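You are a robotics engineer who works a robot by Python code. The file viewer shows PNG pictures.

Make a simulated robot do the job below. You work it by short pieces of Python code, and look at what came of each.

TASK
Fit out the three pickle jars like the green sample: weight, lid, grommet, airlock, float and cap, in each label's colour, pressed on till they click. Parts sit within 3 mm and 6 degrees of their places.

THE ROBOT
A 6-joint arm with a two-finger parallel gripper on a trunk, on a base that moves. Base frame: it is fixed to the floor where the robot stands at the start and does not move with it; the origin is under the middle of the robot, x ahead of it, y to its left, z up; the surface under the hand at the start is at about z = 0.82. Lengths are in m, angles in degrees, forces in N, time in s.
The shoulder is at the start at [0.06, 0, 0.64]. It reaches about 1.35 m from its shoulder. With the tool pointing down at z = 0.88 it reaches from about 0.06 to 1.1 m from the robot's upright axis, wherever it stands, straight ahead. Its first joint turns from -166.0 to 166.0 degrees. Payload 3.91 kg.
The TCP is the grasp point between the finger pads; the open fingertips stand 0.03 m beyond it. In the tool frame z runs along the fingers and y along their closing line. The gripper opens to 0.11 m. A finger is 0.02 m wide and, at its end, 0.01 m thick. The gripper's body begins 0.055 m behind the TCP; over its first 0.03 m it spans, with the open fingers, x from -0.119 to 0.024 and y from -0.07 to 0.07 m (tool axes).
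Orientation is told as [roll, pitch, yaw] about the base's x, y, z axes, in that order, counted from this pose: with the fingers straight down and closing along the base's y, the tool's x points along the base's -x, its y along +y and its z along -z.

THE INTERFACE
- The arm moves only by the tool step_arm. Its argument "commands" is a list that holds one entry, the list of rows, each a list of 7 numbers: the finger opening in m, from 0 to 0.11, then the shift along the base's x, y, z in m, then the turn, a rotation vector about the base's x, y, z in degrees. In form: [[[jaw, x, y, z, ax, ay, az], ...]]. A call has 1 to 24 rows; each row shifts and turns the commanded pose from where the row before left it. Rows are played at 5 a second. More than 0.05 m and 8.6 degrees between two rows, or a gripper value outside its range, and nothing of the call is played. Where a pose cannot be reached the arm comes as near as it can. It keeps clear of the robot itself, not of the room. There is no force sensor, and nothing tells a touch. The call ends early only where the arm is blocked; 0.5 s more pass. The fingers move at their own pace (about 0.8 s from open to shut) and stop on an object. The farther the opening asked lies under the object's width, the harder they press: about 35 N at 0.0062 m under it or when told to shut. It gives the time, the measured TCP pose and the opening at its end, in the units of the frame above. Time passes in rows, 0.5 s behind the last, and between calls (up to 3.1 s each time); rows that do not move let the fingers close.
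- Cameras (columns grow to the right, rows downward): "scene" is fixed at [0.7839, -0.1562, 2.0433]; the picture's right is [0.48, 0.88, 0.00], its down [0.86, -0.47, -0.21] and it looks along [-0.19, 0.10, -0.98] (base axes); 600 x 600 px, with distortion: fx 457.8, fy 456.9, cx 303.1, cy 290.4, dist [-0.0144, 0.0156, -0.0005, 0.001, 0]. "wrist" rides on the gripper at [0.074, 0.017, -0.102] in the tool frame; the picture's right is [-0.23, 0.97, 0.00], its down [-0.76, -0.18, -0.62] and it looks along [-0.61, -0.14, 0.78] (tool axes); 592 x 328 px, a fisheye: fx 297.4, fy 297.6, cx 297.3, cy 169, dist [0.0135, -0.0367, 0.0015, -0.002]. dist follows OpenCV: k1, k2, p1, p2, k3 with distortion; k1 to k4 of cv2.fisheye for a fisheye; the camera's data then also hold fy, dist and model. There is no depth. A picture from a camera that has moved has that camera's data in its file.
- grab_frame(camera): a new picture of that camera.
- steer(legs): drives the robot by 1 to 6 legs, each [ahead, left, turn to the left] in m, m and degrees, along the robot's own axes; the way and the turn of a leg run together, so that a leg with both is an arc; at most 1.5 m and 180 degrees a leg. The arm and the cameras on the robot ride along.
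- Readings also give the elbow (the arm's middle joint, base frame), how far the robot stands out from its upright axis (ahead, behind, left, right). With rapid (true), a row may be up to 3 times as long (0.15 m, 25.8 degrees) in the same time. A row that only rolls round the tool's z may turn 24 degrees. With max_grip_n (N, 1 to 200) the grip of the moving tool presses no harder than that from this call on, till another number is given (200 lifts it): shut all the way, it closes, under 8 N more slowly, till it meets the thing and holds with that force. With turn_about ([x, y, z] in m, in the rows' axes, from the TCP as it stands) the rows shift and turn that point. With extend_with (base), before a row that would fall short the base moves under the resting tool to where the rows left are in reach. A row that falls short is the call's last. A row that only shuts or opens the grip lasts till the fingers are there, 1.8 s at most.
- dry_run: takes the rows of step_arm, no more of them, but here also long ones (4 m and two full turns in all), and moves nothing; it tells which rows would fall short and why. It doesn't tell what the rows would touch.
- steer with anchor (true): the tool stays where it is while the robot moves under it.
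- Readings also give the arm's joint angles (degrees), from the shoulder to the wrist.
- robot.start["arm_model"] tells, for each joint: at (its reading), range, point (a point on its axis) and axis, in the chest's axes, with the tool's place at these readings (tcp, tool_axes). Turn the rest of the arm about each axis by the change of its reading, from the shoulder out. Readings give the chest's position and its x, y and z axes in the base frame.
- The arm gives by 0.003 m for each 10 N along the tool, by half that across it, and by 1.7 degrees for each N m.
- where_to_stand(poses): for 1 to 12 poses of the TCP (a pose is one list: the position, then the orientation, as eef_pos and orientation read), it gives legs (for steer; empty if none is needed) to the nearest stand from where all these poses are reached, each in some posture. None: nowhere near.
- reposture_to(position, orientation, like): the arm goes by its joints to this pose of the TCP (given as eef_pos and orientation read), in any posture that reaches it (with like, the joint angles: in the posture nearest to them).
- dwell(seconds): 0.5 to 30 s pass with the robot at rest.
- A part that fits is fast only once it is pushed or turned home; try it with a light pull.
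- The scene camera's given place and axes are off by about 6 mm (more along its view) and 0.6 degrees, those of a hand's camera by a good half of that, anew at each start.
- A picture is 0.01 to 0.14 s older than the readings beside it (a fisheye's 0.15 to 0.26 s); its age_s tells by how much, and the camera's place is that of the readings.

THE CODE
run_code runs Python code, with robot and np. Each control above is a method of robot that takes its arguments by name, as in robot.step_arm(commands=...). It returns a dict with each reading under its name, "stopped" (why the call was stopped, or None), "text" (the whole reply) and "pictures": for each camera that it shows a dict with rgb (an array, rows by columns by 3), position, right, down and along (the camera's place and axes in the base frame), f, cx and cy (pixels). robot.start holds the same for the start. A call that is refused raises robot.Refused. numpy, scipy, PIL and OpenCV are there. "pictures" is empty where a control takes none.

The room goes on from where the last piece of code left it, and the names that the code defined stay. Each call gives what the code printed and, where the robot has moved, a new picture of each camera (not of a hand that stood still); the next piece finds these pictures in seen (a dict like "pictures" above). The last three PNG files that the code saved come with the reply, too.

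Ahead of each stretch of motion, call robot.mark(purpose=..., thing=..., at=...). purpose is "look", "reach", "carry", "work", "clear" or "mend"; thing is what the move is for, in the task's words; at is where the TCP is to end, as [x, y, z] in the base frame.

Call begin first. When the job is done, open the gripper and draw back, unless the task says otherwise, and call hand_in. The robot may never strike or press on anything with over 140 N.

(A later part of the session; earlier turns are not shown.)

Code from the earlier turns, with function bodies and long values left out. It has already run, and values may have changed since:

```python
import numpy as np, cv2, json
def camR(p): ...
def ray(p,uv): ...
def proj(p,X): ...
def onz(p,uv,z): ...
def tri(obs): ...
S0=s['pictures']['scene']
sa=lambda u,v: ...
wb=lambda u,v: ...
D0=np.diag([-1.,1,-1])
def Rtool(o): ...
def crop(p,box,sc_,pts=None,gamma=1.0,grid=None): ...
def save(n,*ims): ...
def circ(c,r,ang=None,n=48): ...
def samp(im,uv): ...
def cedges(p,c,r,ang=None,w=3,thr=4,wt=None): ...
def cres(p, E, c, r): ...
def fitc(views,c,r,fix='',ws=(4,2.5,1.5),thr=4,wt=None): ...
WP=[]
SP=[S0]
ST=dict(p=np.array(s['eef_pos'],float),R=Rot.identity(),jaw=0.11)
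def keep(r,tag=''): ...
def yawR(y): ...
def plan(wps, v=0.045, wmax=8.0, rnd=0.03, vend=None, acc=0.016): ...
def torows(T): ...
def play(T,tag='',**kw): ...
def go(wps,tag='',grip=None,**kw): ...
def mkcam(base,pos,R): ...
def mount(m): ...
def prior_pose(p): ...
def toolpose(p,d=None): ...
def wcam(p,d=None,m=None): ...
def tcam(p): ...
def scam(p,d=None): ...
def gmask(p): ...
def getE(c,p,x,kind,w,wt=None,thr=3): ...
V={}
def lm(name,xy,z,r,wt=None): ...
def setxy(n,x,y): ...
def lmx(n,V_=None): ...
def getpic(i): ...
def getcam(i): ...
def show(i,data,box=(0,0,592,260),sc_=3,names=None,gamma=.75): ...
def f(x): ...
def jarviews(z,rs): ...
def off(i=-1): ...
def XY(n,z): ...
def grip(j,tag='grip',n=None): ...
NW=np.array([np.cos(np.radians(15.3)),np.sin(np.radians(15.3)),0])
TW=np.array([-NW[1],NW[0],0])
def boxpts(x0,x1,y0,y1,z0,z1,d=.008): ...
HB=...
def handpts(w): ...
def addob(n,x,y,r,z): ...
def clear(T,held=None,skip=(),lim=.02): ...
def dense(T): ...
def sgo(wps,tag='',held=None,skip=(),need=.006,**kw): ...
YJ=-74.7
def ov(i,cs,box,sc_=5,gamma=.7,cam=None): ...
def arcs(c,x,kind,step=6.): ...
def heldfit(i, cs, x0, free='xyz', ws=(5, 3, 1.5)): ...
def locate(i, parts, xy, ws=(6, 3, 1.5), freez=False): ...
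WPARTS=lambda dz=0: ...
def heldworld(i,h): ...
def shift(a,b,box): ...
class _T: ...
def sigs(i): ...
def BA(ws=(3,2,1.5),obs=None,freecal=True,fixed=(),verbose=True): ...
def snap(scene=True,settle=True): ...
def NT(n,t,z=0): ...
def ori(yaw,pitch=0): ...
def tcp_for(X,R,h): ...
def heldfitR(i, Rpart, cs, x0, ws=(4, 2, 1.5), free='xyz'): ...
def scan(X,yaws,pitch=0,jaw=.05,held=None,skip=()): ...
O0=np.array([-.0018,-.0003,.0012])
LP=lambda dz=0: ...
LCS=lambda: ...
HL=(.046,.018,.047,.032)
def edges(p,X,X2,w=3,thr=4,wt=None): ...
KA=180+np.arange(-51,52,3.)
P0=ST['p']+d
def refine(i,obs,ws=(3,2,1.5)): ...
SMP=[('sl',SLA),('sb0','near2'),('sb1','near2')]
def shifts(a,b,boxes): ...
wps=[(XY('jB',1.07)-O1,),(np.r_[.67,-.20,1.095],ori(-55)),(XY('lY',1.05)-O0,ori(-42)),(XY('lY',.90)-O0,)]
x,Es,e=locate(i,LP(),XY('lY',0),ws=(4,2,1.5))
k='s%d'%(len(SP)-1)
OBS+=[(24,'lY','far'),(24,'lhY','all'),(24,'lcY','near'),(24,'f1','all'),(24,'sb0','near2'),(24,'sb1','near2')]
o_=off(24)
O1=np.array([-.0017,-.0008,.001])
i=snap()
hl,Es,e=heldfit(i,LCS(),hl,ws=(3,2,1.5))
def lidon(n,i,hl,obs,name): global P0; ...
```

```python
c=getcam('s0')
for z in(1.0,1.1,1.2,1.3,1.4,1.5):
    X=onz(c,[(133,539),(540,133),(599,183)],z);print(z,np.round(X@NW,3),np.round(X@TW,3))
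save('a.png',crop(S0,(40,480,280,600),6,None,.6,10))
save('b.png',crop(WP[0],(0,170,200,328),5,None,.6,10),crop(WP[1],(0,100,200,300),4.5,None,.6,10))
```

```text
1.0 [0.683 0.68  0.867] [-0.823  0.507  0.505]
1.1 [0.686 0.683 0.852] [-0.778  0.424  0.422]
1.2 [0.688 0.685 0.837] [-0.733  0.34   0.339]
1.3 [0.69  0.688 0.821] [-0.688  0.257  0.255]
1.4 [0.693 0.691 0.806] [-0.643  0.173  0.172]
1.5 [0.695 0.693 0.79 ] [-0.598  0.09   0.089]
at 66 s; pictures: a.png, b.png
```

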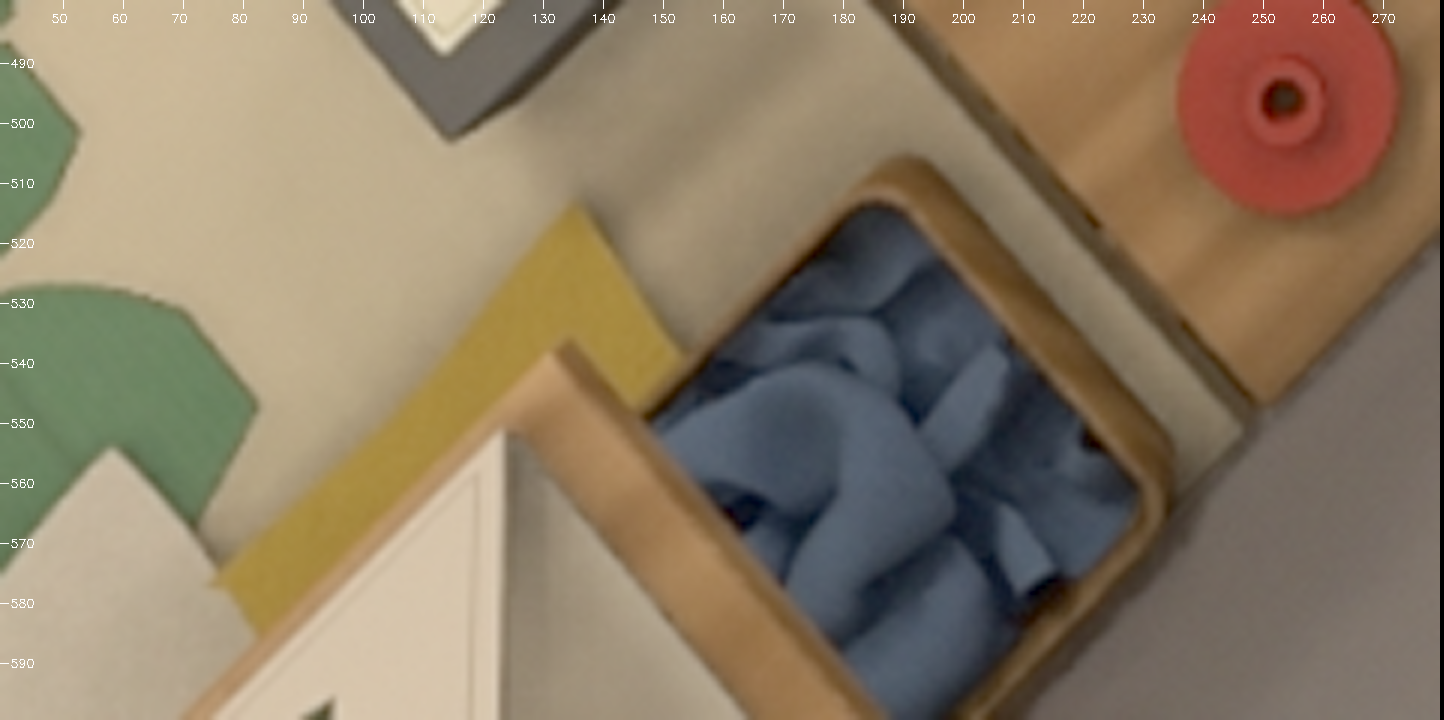

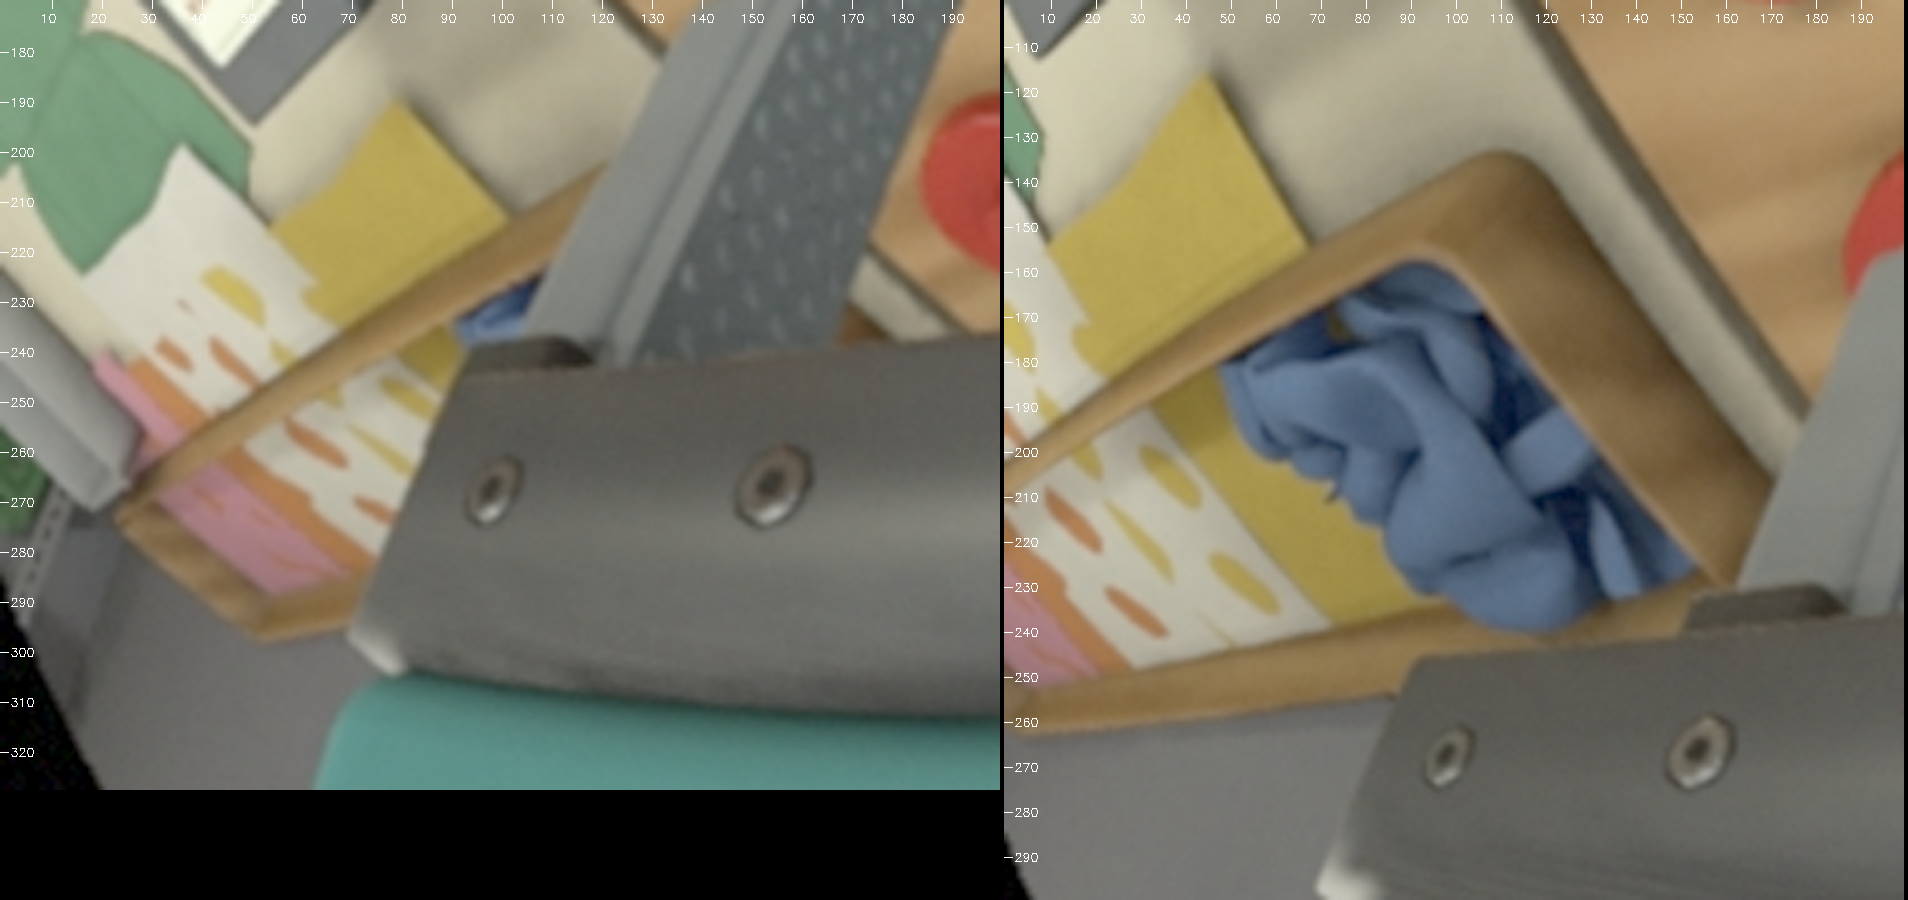

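```python
X,e=tri([(getcam('s0'),(186,512.5)),(getcam(1),(92,156))]);print('basket',X,X@NW,X@TW,e)
for k,n_ in enumerate((.76,.81,.86)):addob(f'basket{k}',*NT(n_,X@TW-.03)[:2],.04,X[2]+.01)
_clear=clear
SH=dict(lo=1.0,hi=1.7)
def clear(T,held=None,skip=(),lim=.02):
    worst=_clear(T,held,skip,lim)
    for k,(q,R,j) in enumerate(T):
        M=R.as_matrix()@D0;X=q+np.vstack([HB['wrist'],HB['bracket'],HB['cam'],HB['body']])@M.T
        n_,t_,z=X@NW,X@TW,X[:,2];m=(z>SH['lo'])&(z<SH['hi'])
        if not m.any():continue
        for nm,dt in(('shelfR',t_-(-.823+.45*(z-1))),('shelfL',(.505-.835*(z-1))-t_)):
            d=np.maximum(dt*.8,.675-n_)[m].min()
            if d<lim and d<worst.get(('hand',nm),(9,))[0]:worst[('hand',nm)]=(round(float(d),4),k)
    return worst
def letgo(jaw,name,dz=0):
    robot.mark(purpose='clear',thing=name,at=list(P0+[0,0,.03]))
    play([(P0+[0,0,dz],ST['R'],ST['jaw']),(P0+[0,0,dz],ST['R'],jaw)],'set, open')
letgo(.05,'yellow lid',-.0005)
addob('jY',V['jY.x'],V['jY.y'],.045,.948);addob('jYc',V['jY.x'],V['jY.y'],.016,.96)
robot.mark(purpose='reach',thing='red lid',at=list(XY('lR',.866)))
wps=[(XY('jY',1.02)-O1,),(XY('lR',.98)+.05*TW-O1,),(XY('lR',.90)-O1,)]
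sgo(wps,'lR hover',rnd=.05,skip=('jY','jYc'));i=snap()
x,Es,e=locate(i,LP(),XY('lR',0),ws=(4,2,1.5));print(x,e,XY('lR',0),locate(i,LP(),x,ws=(2,1.5),freez=True)[::2])
save('a.png',ov(i,[[*x[:2],V['zl'],V['rl']],[[*x[:2],V['zlc'],V['rlh']],[*x[:2],V['zlc'],V['rlc']]]],(0,0,592,250),3))
k='s%d'%(len(SP)-1)
for n in'YB':print(locate(k,[(.9475,V['rl'],'far',None),(.96,V['rlh'],'all',None)],XY('j'+n,0),ws=(2,1.5))[::2],XY('j'+n,0))
```

```text
basket [ 0.8939 -0.5367  0.8772] 0.7205845920062293 -0.7535727508158527 [array([-1.3, -0.6]), array([2.1, 1.4])]
[28] set, open t=66.3 rows=2 pos=[ 0.8588 -0.1628  0.9783] dev_mm=[-2.8 -1.4  0.5] ori=[ -0.1  -0.1 -74.7] w=0.0504 j=[11.6, 21.6, 0.0, 71.7, -0.1, 86.4, 63.1] 
clearance {}
[28] lR hover t=69.2 rows=9 pos=[ 0.9452 -0.3855  0.8984] dev_mm=[-3.  -1.1 -0.6] ori=[ -0.1   0.  -74.7] w=0.0504 j=[23.6, 39.4, 0.0, 51.1, -0.1, 89.2, 51.1] 
pic 29 s19 tool=[ 0.9453 -0.3857  0.8989] dev_mm=[-2.9 -1.3 -0.1] rot=[ 0.04  0.07 -0.04] w=0.0504
[ 0.9462 -0.3846  0.    ] 0.23 [ 0.9465 -0.3852  0.    ] (array([ 0.9462, -0.3846,  0.0001]), 0.25)
(array([ 0.8586, -0.1632,  0.    ]), 0.13) [ 0.8586 -0.1628  0.    ]
(array([ 0.8252, -0.0475,  0.    ]), 0.12) [ 0.8267 -0.0469  0.    ]
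at 70 s; pictures: scene, wrist, a.png
```

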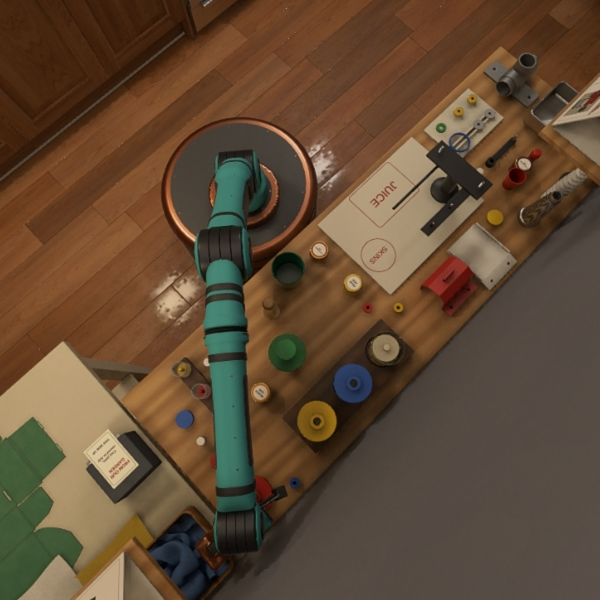

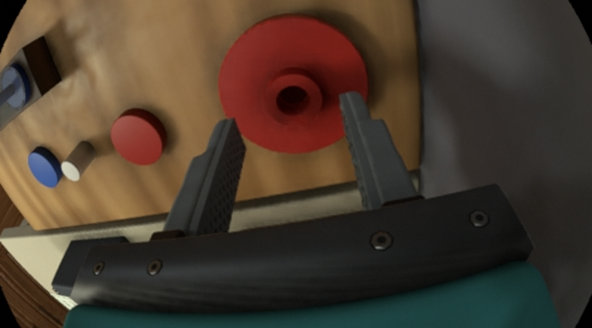

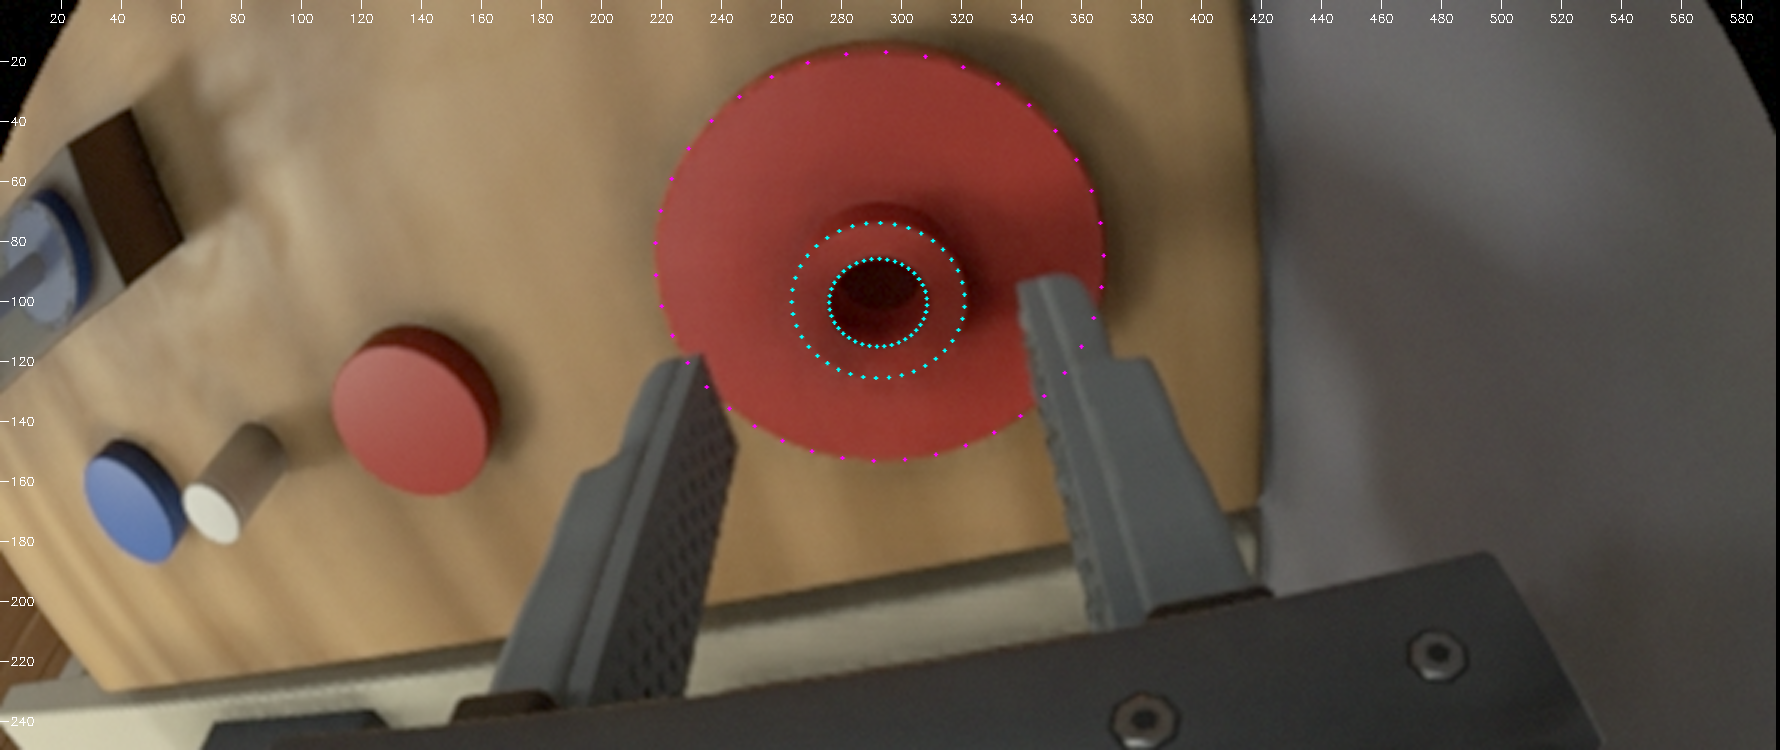

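```python
setxy('lR',*x[:2])
OBS+=[(29,'lR','far'),(29,'lhR','all'),(29,'cR','all'),(29,'cRb','near'),(29,'f2','all'),(29,'cB','all')]
data=BA(ws=(3,2,1.5),verbose=False);o_=off(29);print(o_,XY('lR',0))
sgo([(XY('lR',.866)-o_,)],'lR down',vend=.008);grip(0.0);i=snap(False)
hl,Es,e=heldfit(i,LCS(),(0,0,.031),ws=(3,2,1.5));print('held',hl,e)
robot.mark(purpose='carry',thing='red lid',at=list(XY('jR',.978)))
O1=np.array([-.002,-.001,.001])
sgo([(XY('lR',.93)-o_,),(XY('jY',1.035)-.11*TW,),(XY('jR',1.03)-O1,),(XY('jR',.995)-O1,)],'lR over jar',held=HL,rnd=.04,vend=.006,need=.005);i=snap()
setxy('LB',.8252,-.0475);setxy('LY',.8586,-.1632);setxy('LR',V['jR.x'],V['jR.y']);V.update(zL=.9473,zLc=.9598,zLb=.9329)
for n in'YBR':lm('L'+n,'L'+n,'zL','rl');lm('Lh'+n,'L'+n,'zLc','rlh');lm('Lc'+n,'L'+n,'zLc','rlc');lm('Lb'+n,'L'+n,'zLb','rl')
OR=[('kR',KA),('sb0','near2'),('sb1','near2'),('gR','far')]
print(refine(i,OR));hl,Es,e=heldfit(i,LCS(),hl,ws=(3,2,1.5));print('held',hl,e,heldworld(i,hl),XY('jR',0),off(i))
save('a.png',ov(i,[[*heldworld(i,hl),V['rl']],[lmx(n) for n in('kR','sl','gR','sb0','LB')]],(0,0,450,250),4))
```

```text
[-0.0028 -0.0016 -0.0001] [ 0.9464 -0.3849  0.    ]
clearance {}
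[29] lR down t=70.6 rows=3 pos=[ 0.9476 -0.3843  0.8671] dev_mm=[-1.6 -1.   1. ] ori=[ -0.1   0.  -74.7] w=0.0504 j=[23.5, 39.3, 0.0, 54.5, -0.1, 85.9, 51.2] 
[29] grip t=71.8 rows=1 pos=[ 0.9479 -0.3842  0.8668] dev_mm=[-1.3 -0.9  0.7] ori=[ -0.2   0.1 -74.7] w=0.0304 j=[23.5, 39.4, 0.0, 54.3, 0.0, 86.1, 51.2] 
pic 30 s19 tool=[ 0.9475 -0.3848  0.8672] dev_mm=[-1.7 -1.4  1.1] rot=[0.09 0.23 0.02] w=0.0304
held [ 0.0002 -0.0003  0.0323] 0.25494351501407886
clearance {('held', 'jR'): (0.0074, 33)}
[30] lR over jar t=77.0 rows=17 pos=[0.7949 0.0679 0.9943] dev_mm=[-2.  -1.9  0.3] ori=[ -0.2   0.  -74.7] w=0.0304 j=[-5.3, 13.6, 0.0, 81.3, 0.0, 85.0, 80.0] 
pic 31 s20 tool=[0.7951 0.0685 0.9947] dev_mm=[-1.8 -1.2  0.7] rot=[-0.01  0.18 -0.02] w=0.0304
[0.06 0.47 0.28 0.03 0.04 0.13]
held [0.0006 0.0001 0.0311] 0.3367754372219435 [0.795  0.0697 0.9638] [0.7949 0.0688 0.    ] [-0.0018 -0.0008  0.001 ]
at 78 s; pictures: scene, wrist, a.png
```

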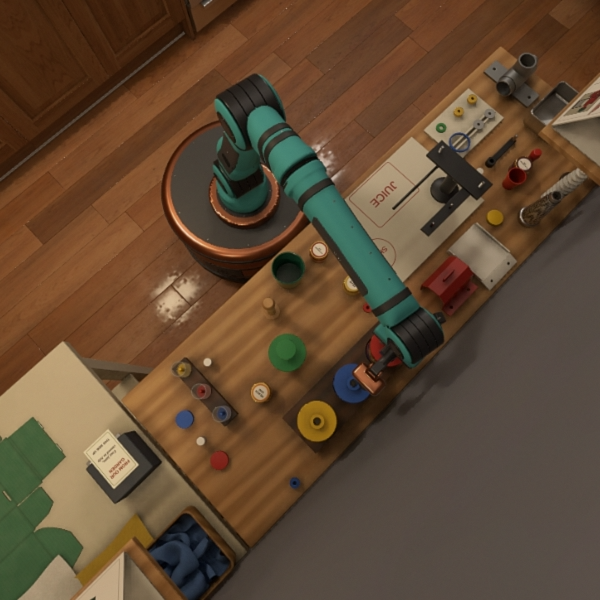

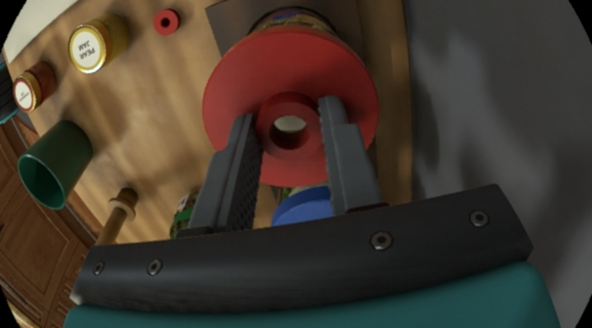

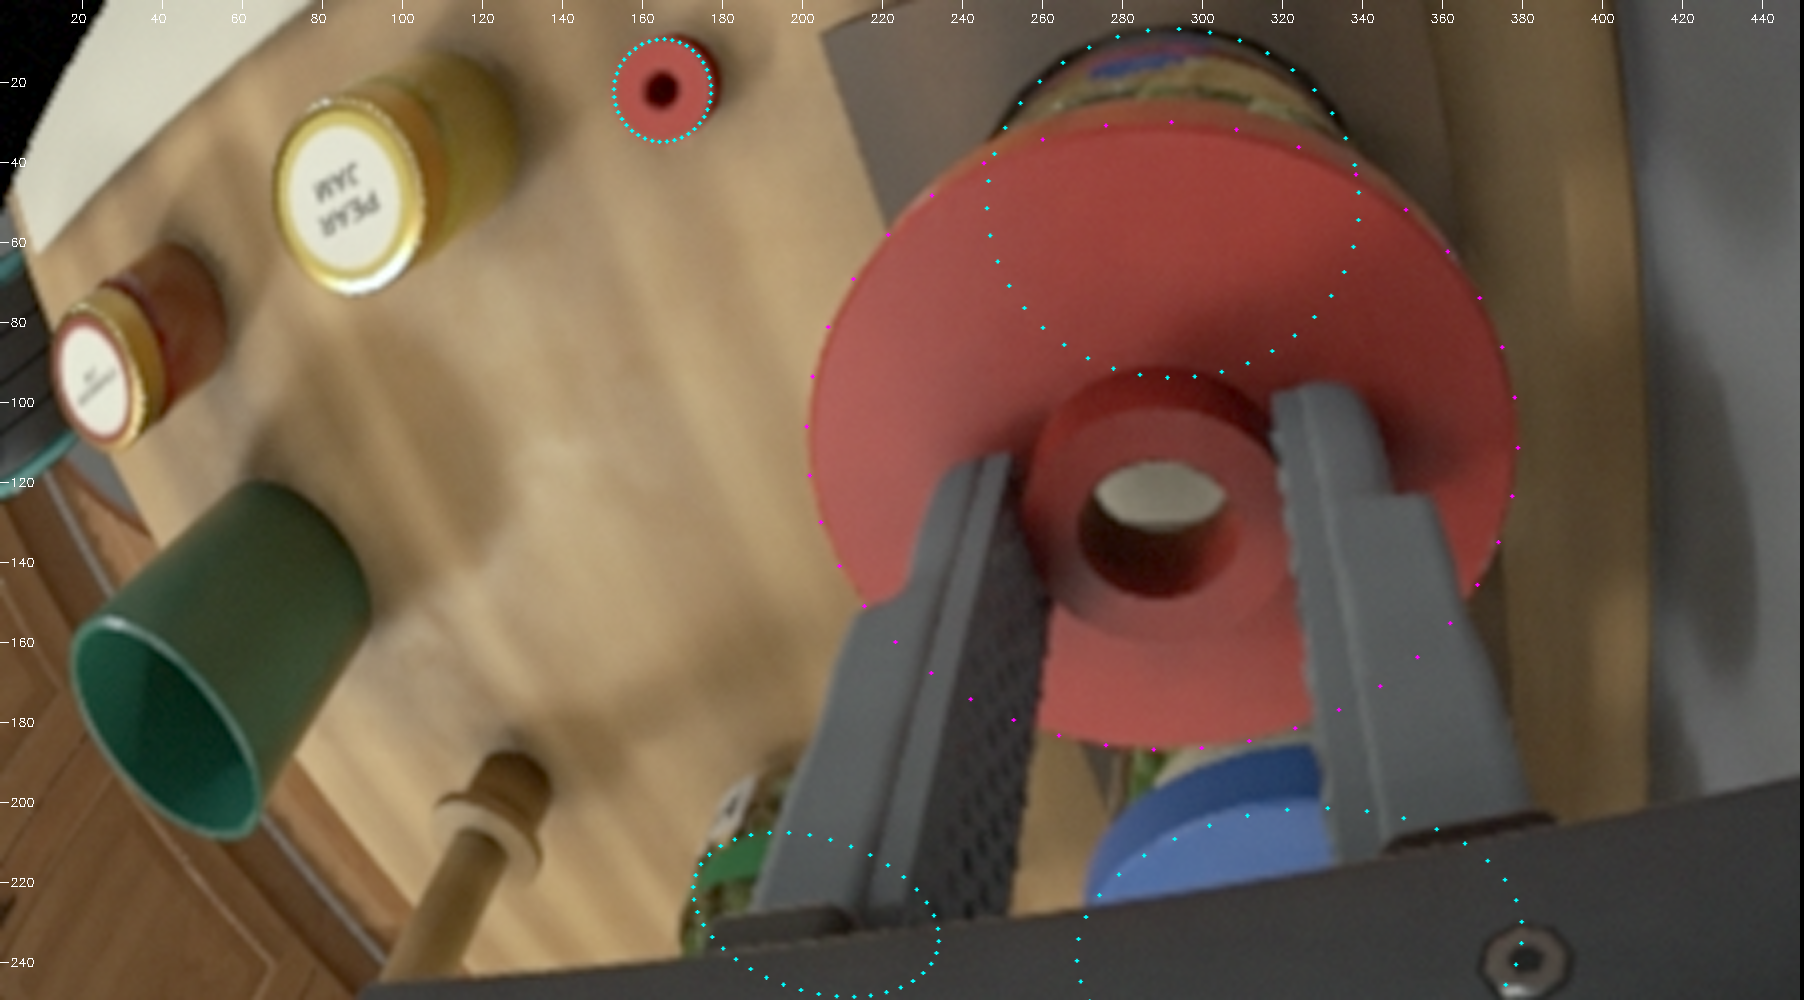

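```python
lidon('R',i,hl,[('kR',KA),('gR','far')],'red lid')
```

```text
[-0.0001 -0.0009 -0.0162] 0.9787196914932467
[31] seat t=78.6 rows=4 pos=[0.7957 0.0675 0.9778] dev_mm=[-1.1 -1.4  4. ] ori=[  0.    0.  -74.7] w=0.0304 j=[-5.3, 13.6, 0.0, 83.1, 0.0, 83.0, 79.9] 
[31] press t=79.2 rows=2 pos=[0.7944 0.0677 0.9791] dev_mm=[-2.4 -1.2 12.3] ori=[  0.1   0.  -74.7] w=0.0304 j=[-5.3, 13.7, 0.0, 83.2, 0.0, 82.9, 80.0] 
pic 32 s20 tool=[0.7942 0.0681 0.9786] dev_mm=[-2.7 -0.7 11.8] rot=[ 0.03 -0.07  0.  ] w=0.0304
[ 0.63  0.71 -0.44  0.03 -0.06  0.13]
[0.0006 0.     0.0312] 0.322769276742649 [0.7947 0.0694 0.947 ] [-0.002  -0.      0.0114]
[32] pull t=80.7 rows=2 pos=[0.7934 0.0662 0.9801] dev_mm=[-3.4 -2.7 -2.2] ori=[ -0.2   0.1 -74.7] w=0.0304 j=[-5.2, 13.5, 0.0, 83.0, 0.0, 83.4, 79.9] 
pic 33 s20 tool=[0.7935 0.0676 0.981 ] dev_mm=[-3.3 -1.3 -1.3] rot=[0.01 0.21 0.01] w=0.0304
[ 0.67  0.36 -0.78 -0.01 -0.05  0.19]
[0.0006 0.     0.0312] 0.254866019429244 [0.7939 0.0685 0.949 ] [-0.0027 -0.0009 -0.002 ]
at 81 s; pictures: scene, wrist, a.png
```

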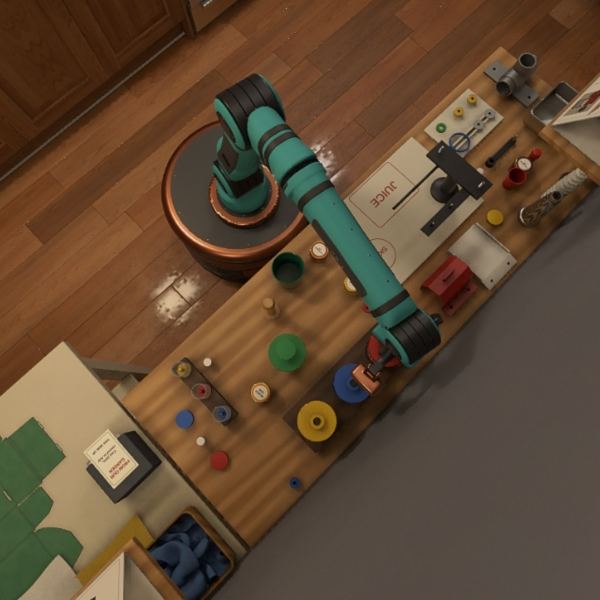

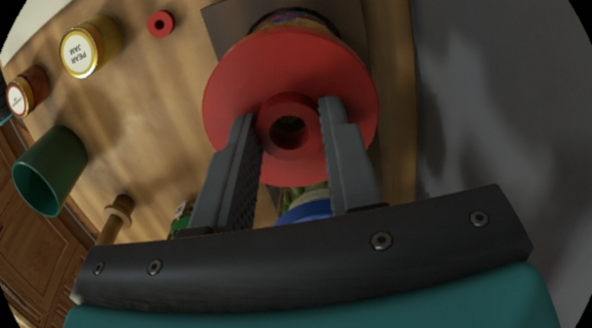

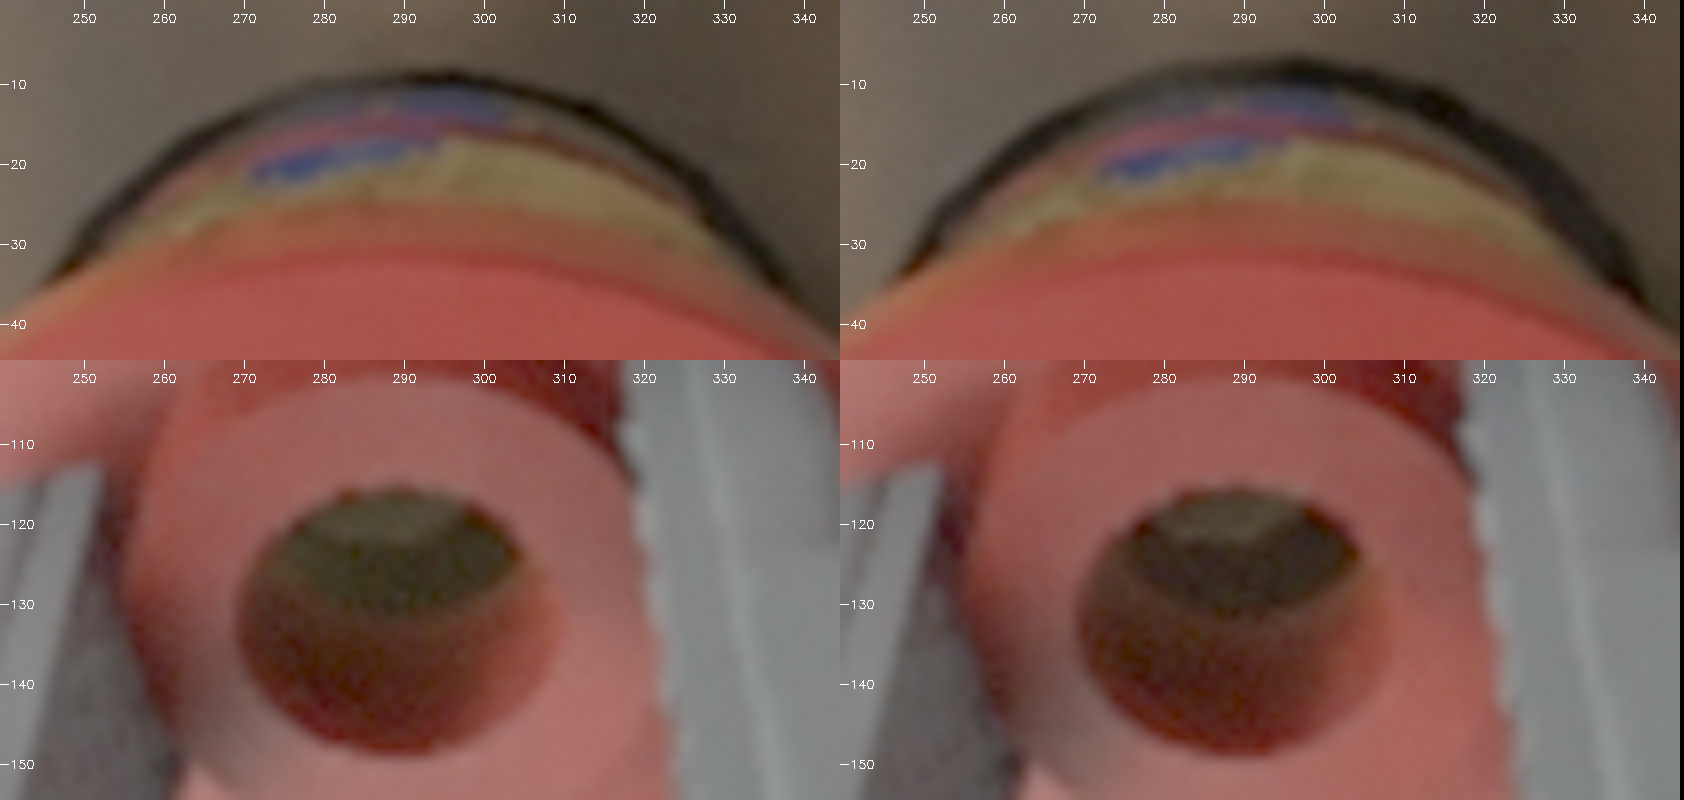

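```python
refine(15,[('gY','far'),('gR','far'),('lB','near'),('lBb','near')])
def gov(i,n,box,zf=.826,rs=.0085):return ov(i,[[*XY(n,V['zg']),V['rg']],[*XY(n,zf),V['rg']],[*XY(n,V['zT']),rs],[*XY(n,V['zg']),.0045]],box,14,.55)
save('a.png',np.vstack([np.hstack([gov(15,'gY',(135,125,195,180)),gov(15,'gR',(120,170,180,225))]),np.hstack([crop(WP[15],(135,125,195,180),14,None,.55),crop(WP[15],(120,170,180,225),14,None,.55)])]))
addob('jR',V['jR.x'],V['jR.y'],.045,.948);addob('jRc',V['jR.x'],V['jR.y'],.016,.96)
scan(XY('gR',.8575),range(-135,-40,15),jaw=.045)
scan(XY('gY',.8575),range(-150,-60,15),jaw=.045)
```

```text
-135 [(0.0079, ('body', 'jR')), (0.0178, ('fingers', 'jam2')), (0.0234, ('cam', 'jR'))]
-120 [(0.008, ('fingers', 'jam2')), (0.0088, ('body', 'jR'))]
-105 [(0.0019, ('fingers', 'jam2')), (0.0131, ('body', 'jR'))]
-90 [(0.0023, ('fingers', 'jam2')), (0.0092, ('body', 'jR'))]
-75 [(0.0014, ('fingers', 'jam2')), (0.0065, ('body', 'jR')), (0.0236, ('bracket', 'jR'))]
-60 [(0.0038, ('fingers', 'jam2')), (0.0048, ('bracket', 'jR')), (0.014, ('body', 'jR'))]
-45 [(-0.02, ('bracket', 'jR')), (0.009, ('bracket', 'jRc')), (0.0118, ('fingers', 'jam2'))]
-150 [(0.0189, ('body', 'jR'))]
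-135 [(0.0186, ('body', 'jR'))]
-120 [(0.0131, ('body', 'jR'))]
-105 [(0.0162, ('body', 'jR')), (0.019, ('bracket', 'jR'))]
-90 [(-0.0045, ('bracket', 'jR')), (0.0245, ('bracket', 'jRc')), (0.0277, ('body', 'jR'))]
-75 [(-0.0333, ('bracket', 'jR')), (-0.0043, ('bracket', 'jRc'))]
at 81 s; pictures: a.png
```

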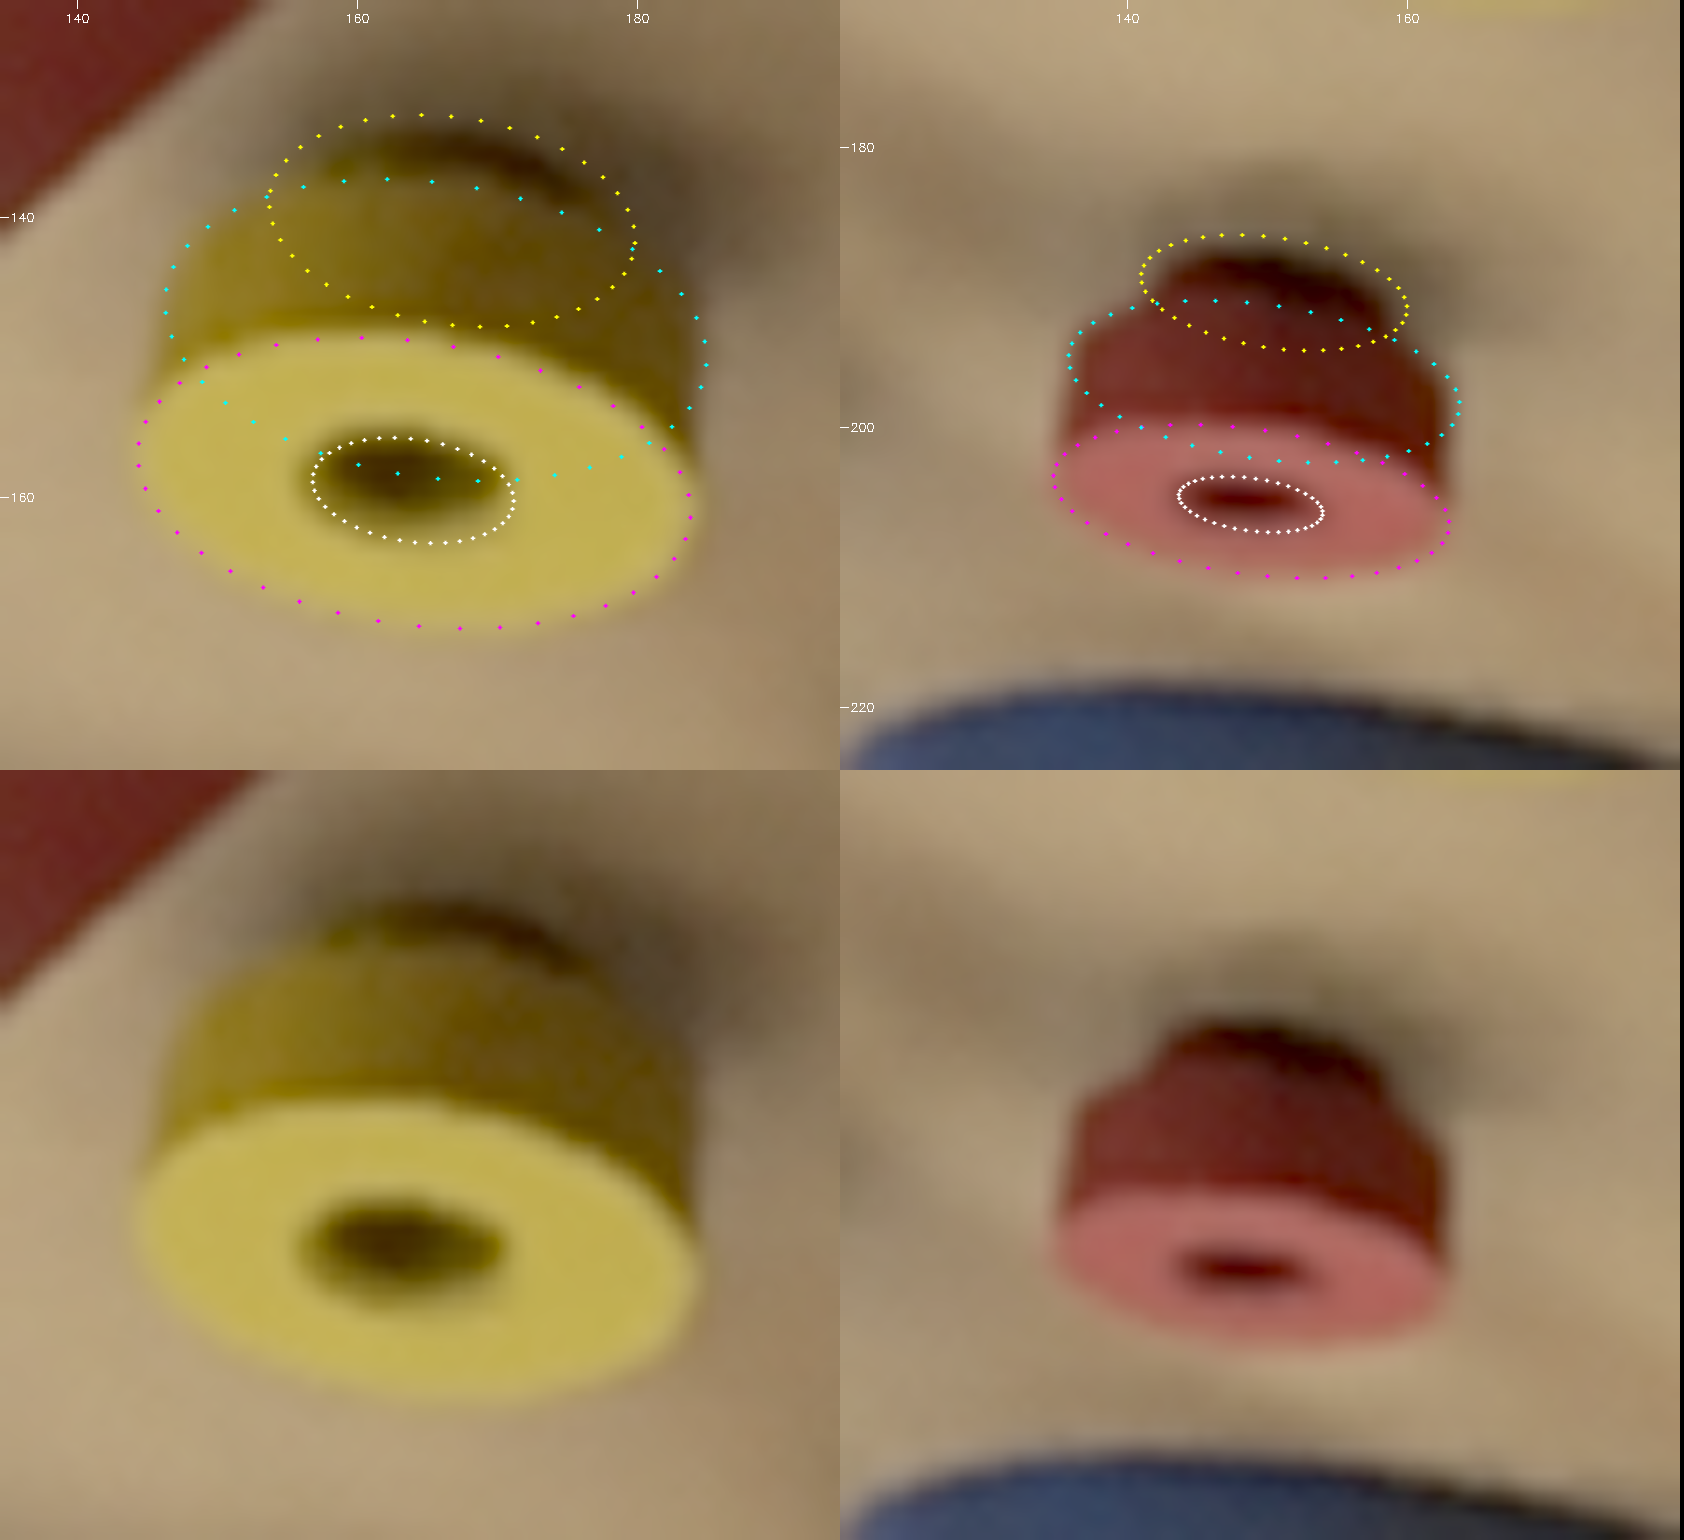

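```python
X,e=tri([(getcam(31),(86,48)),(getcam(16),(51,27)),(getcam(17),(22,65)),(getcam(14),(91,207))]);print(X,e)
x,Es,e=fitc([(getcam(31),np.r_[130:350:5])],X,.023,'z',ws=(3,2));print(x,e)
addob('jam2',x[0],x[1],x[3]+.001,X[2]+.002)
save('a.png',ov(31,[[*x[:3],x[3]],[*x[:2],.821,x[3]]],(50,0,200,90),8))
for n in'YBR':addob('j'+n,V['L'+n+'.x'],V['L'+n+'.y'],.045,.948)
scan(XY('gR',.8575),range(-120,-90,5),jaw=.037)
scan(XY('gY',.8575),range(-120,-95,5),jaw=.037)
```

```text
[0.6102 0.0925 0.8697] [array([0.4, 1.2]), array([-0.4, -2.8]), array([0.9, 1.2]), array([-0.8,  0.8])]
[0.6098 0.0918 0.8697 0.0224] 0.23185647272840137
-120 [(0.0088, ('body', 'jR')), (0.0118, ('fingers', 'jam2'))]
-115 [(0.0095, ('fingers', 'jam2')), (0.011, ('body', 'jR'))]
-110 [(0.0077, ('fingers', 'jam2')), (0.0125, ('body', 'jR'))]
-105 [(0.0066, ('fingers', 'jam2')), (0.0131, ('body', 'jR'))]
-100 [(0.006, ('fingers', 'jam2')), (0.0127, ('body', 'jR'))]
-95 [(0.0062, ('fingers', 'jam2')), (0.0115, ('body', 'jR'))]
-120 [(0.0131, ('body', 'jR'))]
-115 [(0.0131, ('body', 'jR'))]
-110 [(0.0141, ('body', 'jR')), (0.0255, ('bracket', 'jR'))]
-105 [(0.0162, ('body', 'jR')), (0.019, ('bracket', 'jR'))]
-100 [(0.0118, ('bracket', 'jR')), (0.0193, ('body', 'jR'))]
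at 81 s; pictures: a.png
```

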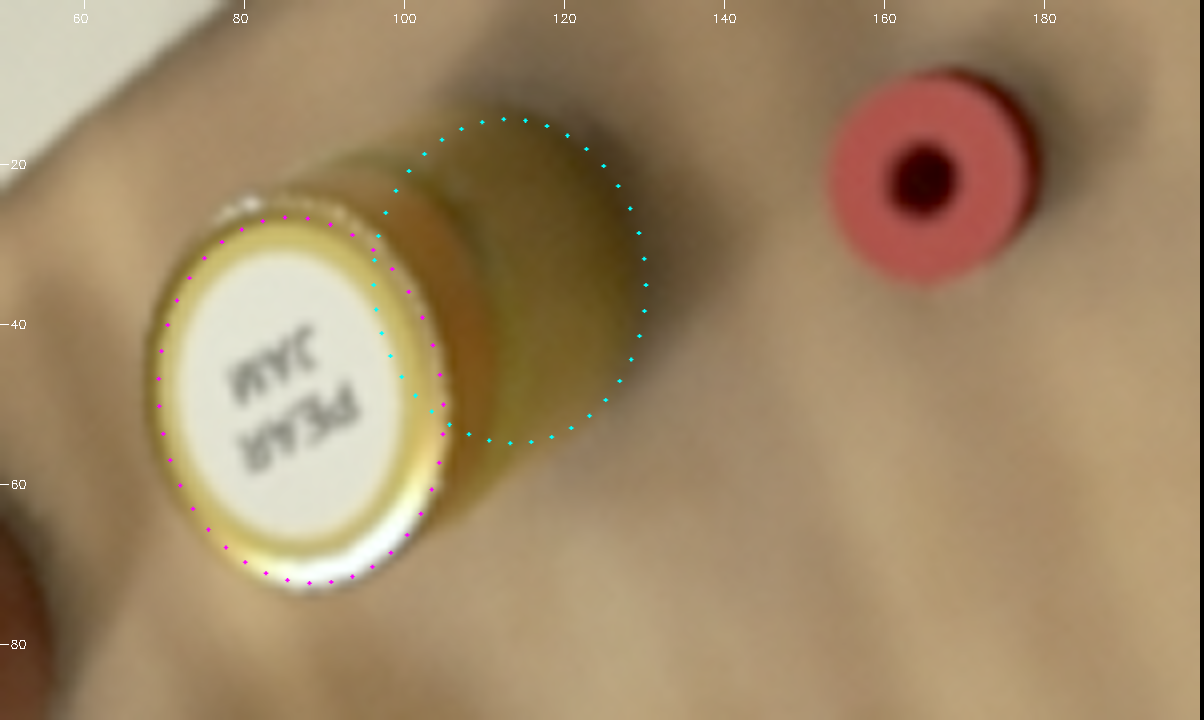

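```python
letgo(.046,'red lid',-.0005)
robot.mark(purpose='reach',thing='red grommet',at=list(XY('gR',.8575)))
YG=-114
wps=[(XY('jR',1.015)-O1,),(XY('gR',1.0)-.003*NW-O1,ori(YG),.036),(XY('gR',.89)-O1,)]
T=plan(wps,rnd=.03);print(clear(dense(T)[3:]));play(T,'gR hover');i=snap()
V['rgh']=.0045;V['zgf']=.8256
for n in'YBR':lm('gh'+n,'g'+n,'zg','rgh');lm('gf'+n,'g'+n,'zgf','rg')
GP=lambda:[(V['zg'],V['rg'],'all',None),(V['zg'],V['rgh'],'all',None)]
x,Es,e=locate(i,GP(),XY('gR',0),ws=(4,2,1.5));print(x,e,XY('gR',0))
save('a.png',ov(i,[[*x[:2],V['zg'],V['rg']],[*x[:2],V['zg'],V['rgh']],[*x[:2],V['zgf'],V['rg']]],(200,40,400,180),8))
```

```text
[33] set, open t=82.0 rows=2 pos=[0.7943 0.0674 0.9779] dev_mm=[-2.5 -1.5  0.6] ori=[ -0.2   0.1 -74.7] w=0.0463 j=[-5.2, 13.7, 0.0, 83.1, 0.0, 83.3, 79.9] 
{('fingers', 'jRc'): (0.0182, 4), ('body', 'jR'): (0.013, 16), ('fingers', 'jam2'): (0.0128, 16)}
[33] gR hover t=84.5 rows=10 pos=[0.6788 0.0991 0.8892] dev_mm=[-1.9 -0.7  0.2] ori=[   0.1   -0.1 -113.8] w=0.0356 j=[-9.2, 4.2, 0.0, 104.5, -0.1, 71.1, 123.0] 
pic 34 s21 tool=[0.6785 0.099  0.8898] dev_mm=[-2.1 -0.7  0.8] rot=[-0.12 -0.07  0.22] w=0.0356
[0.6784 0.0981 0.    ] 0.25 [0.6787 0.0988 0.    ]
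at 85 s; pictures: scene, wrist, a.png
```

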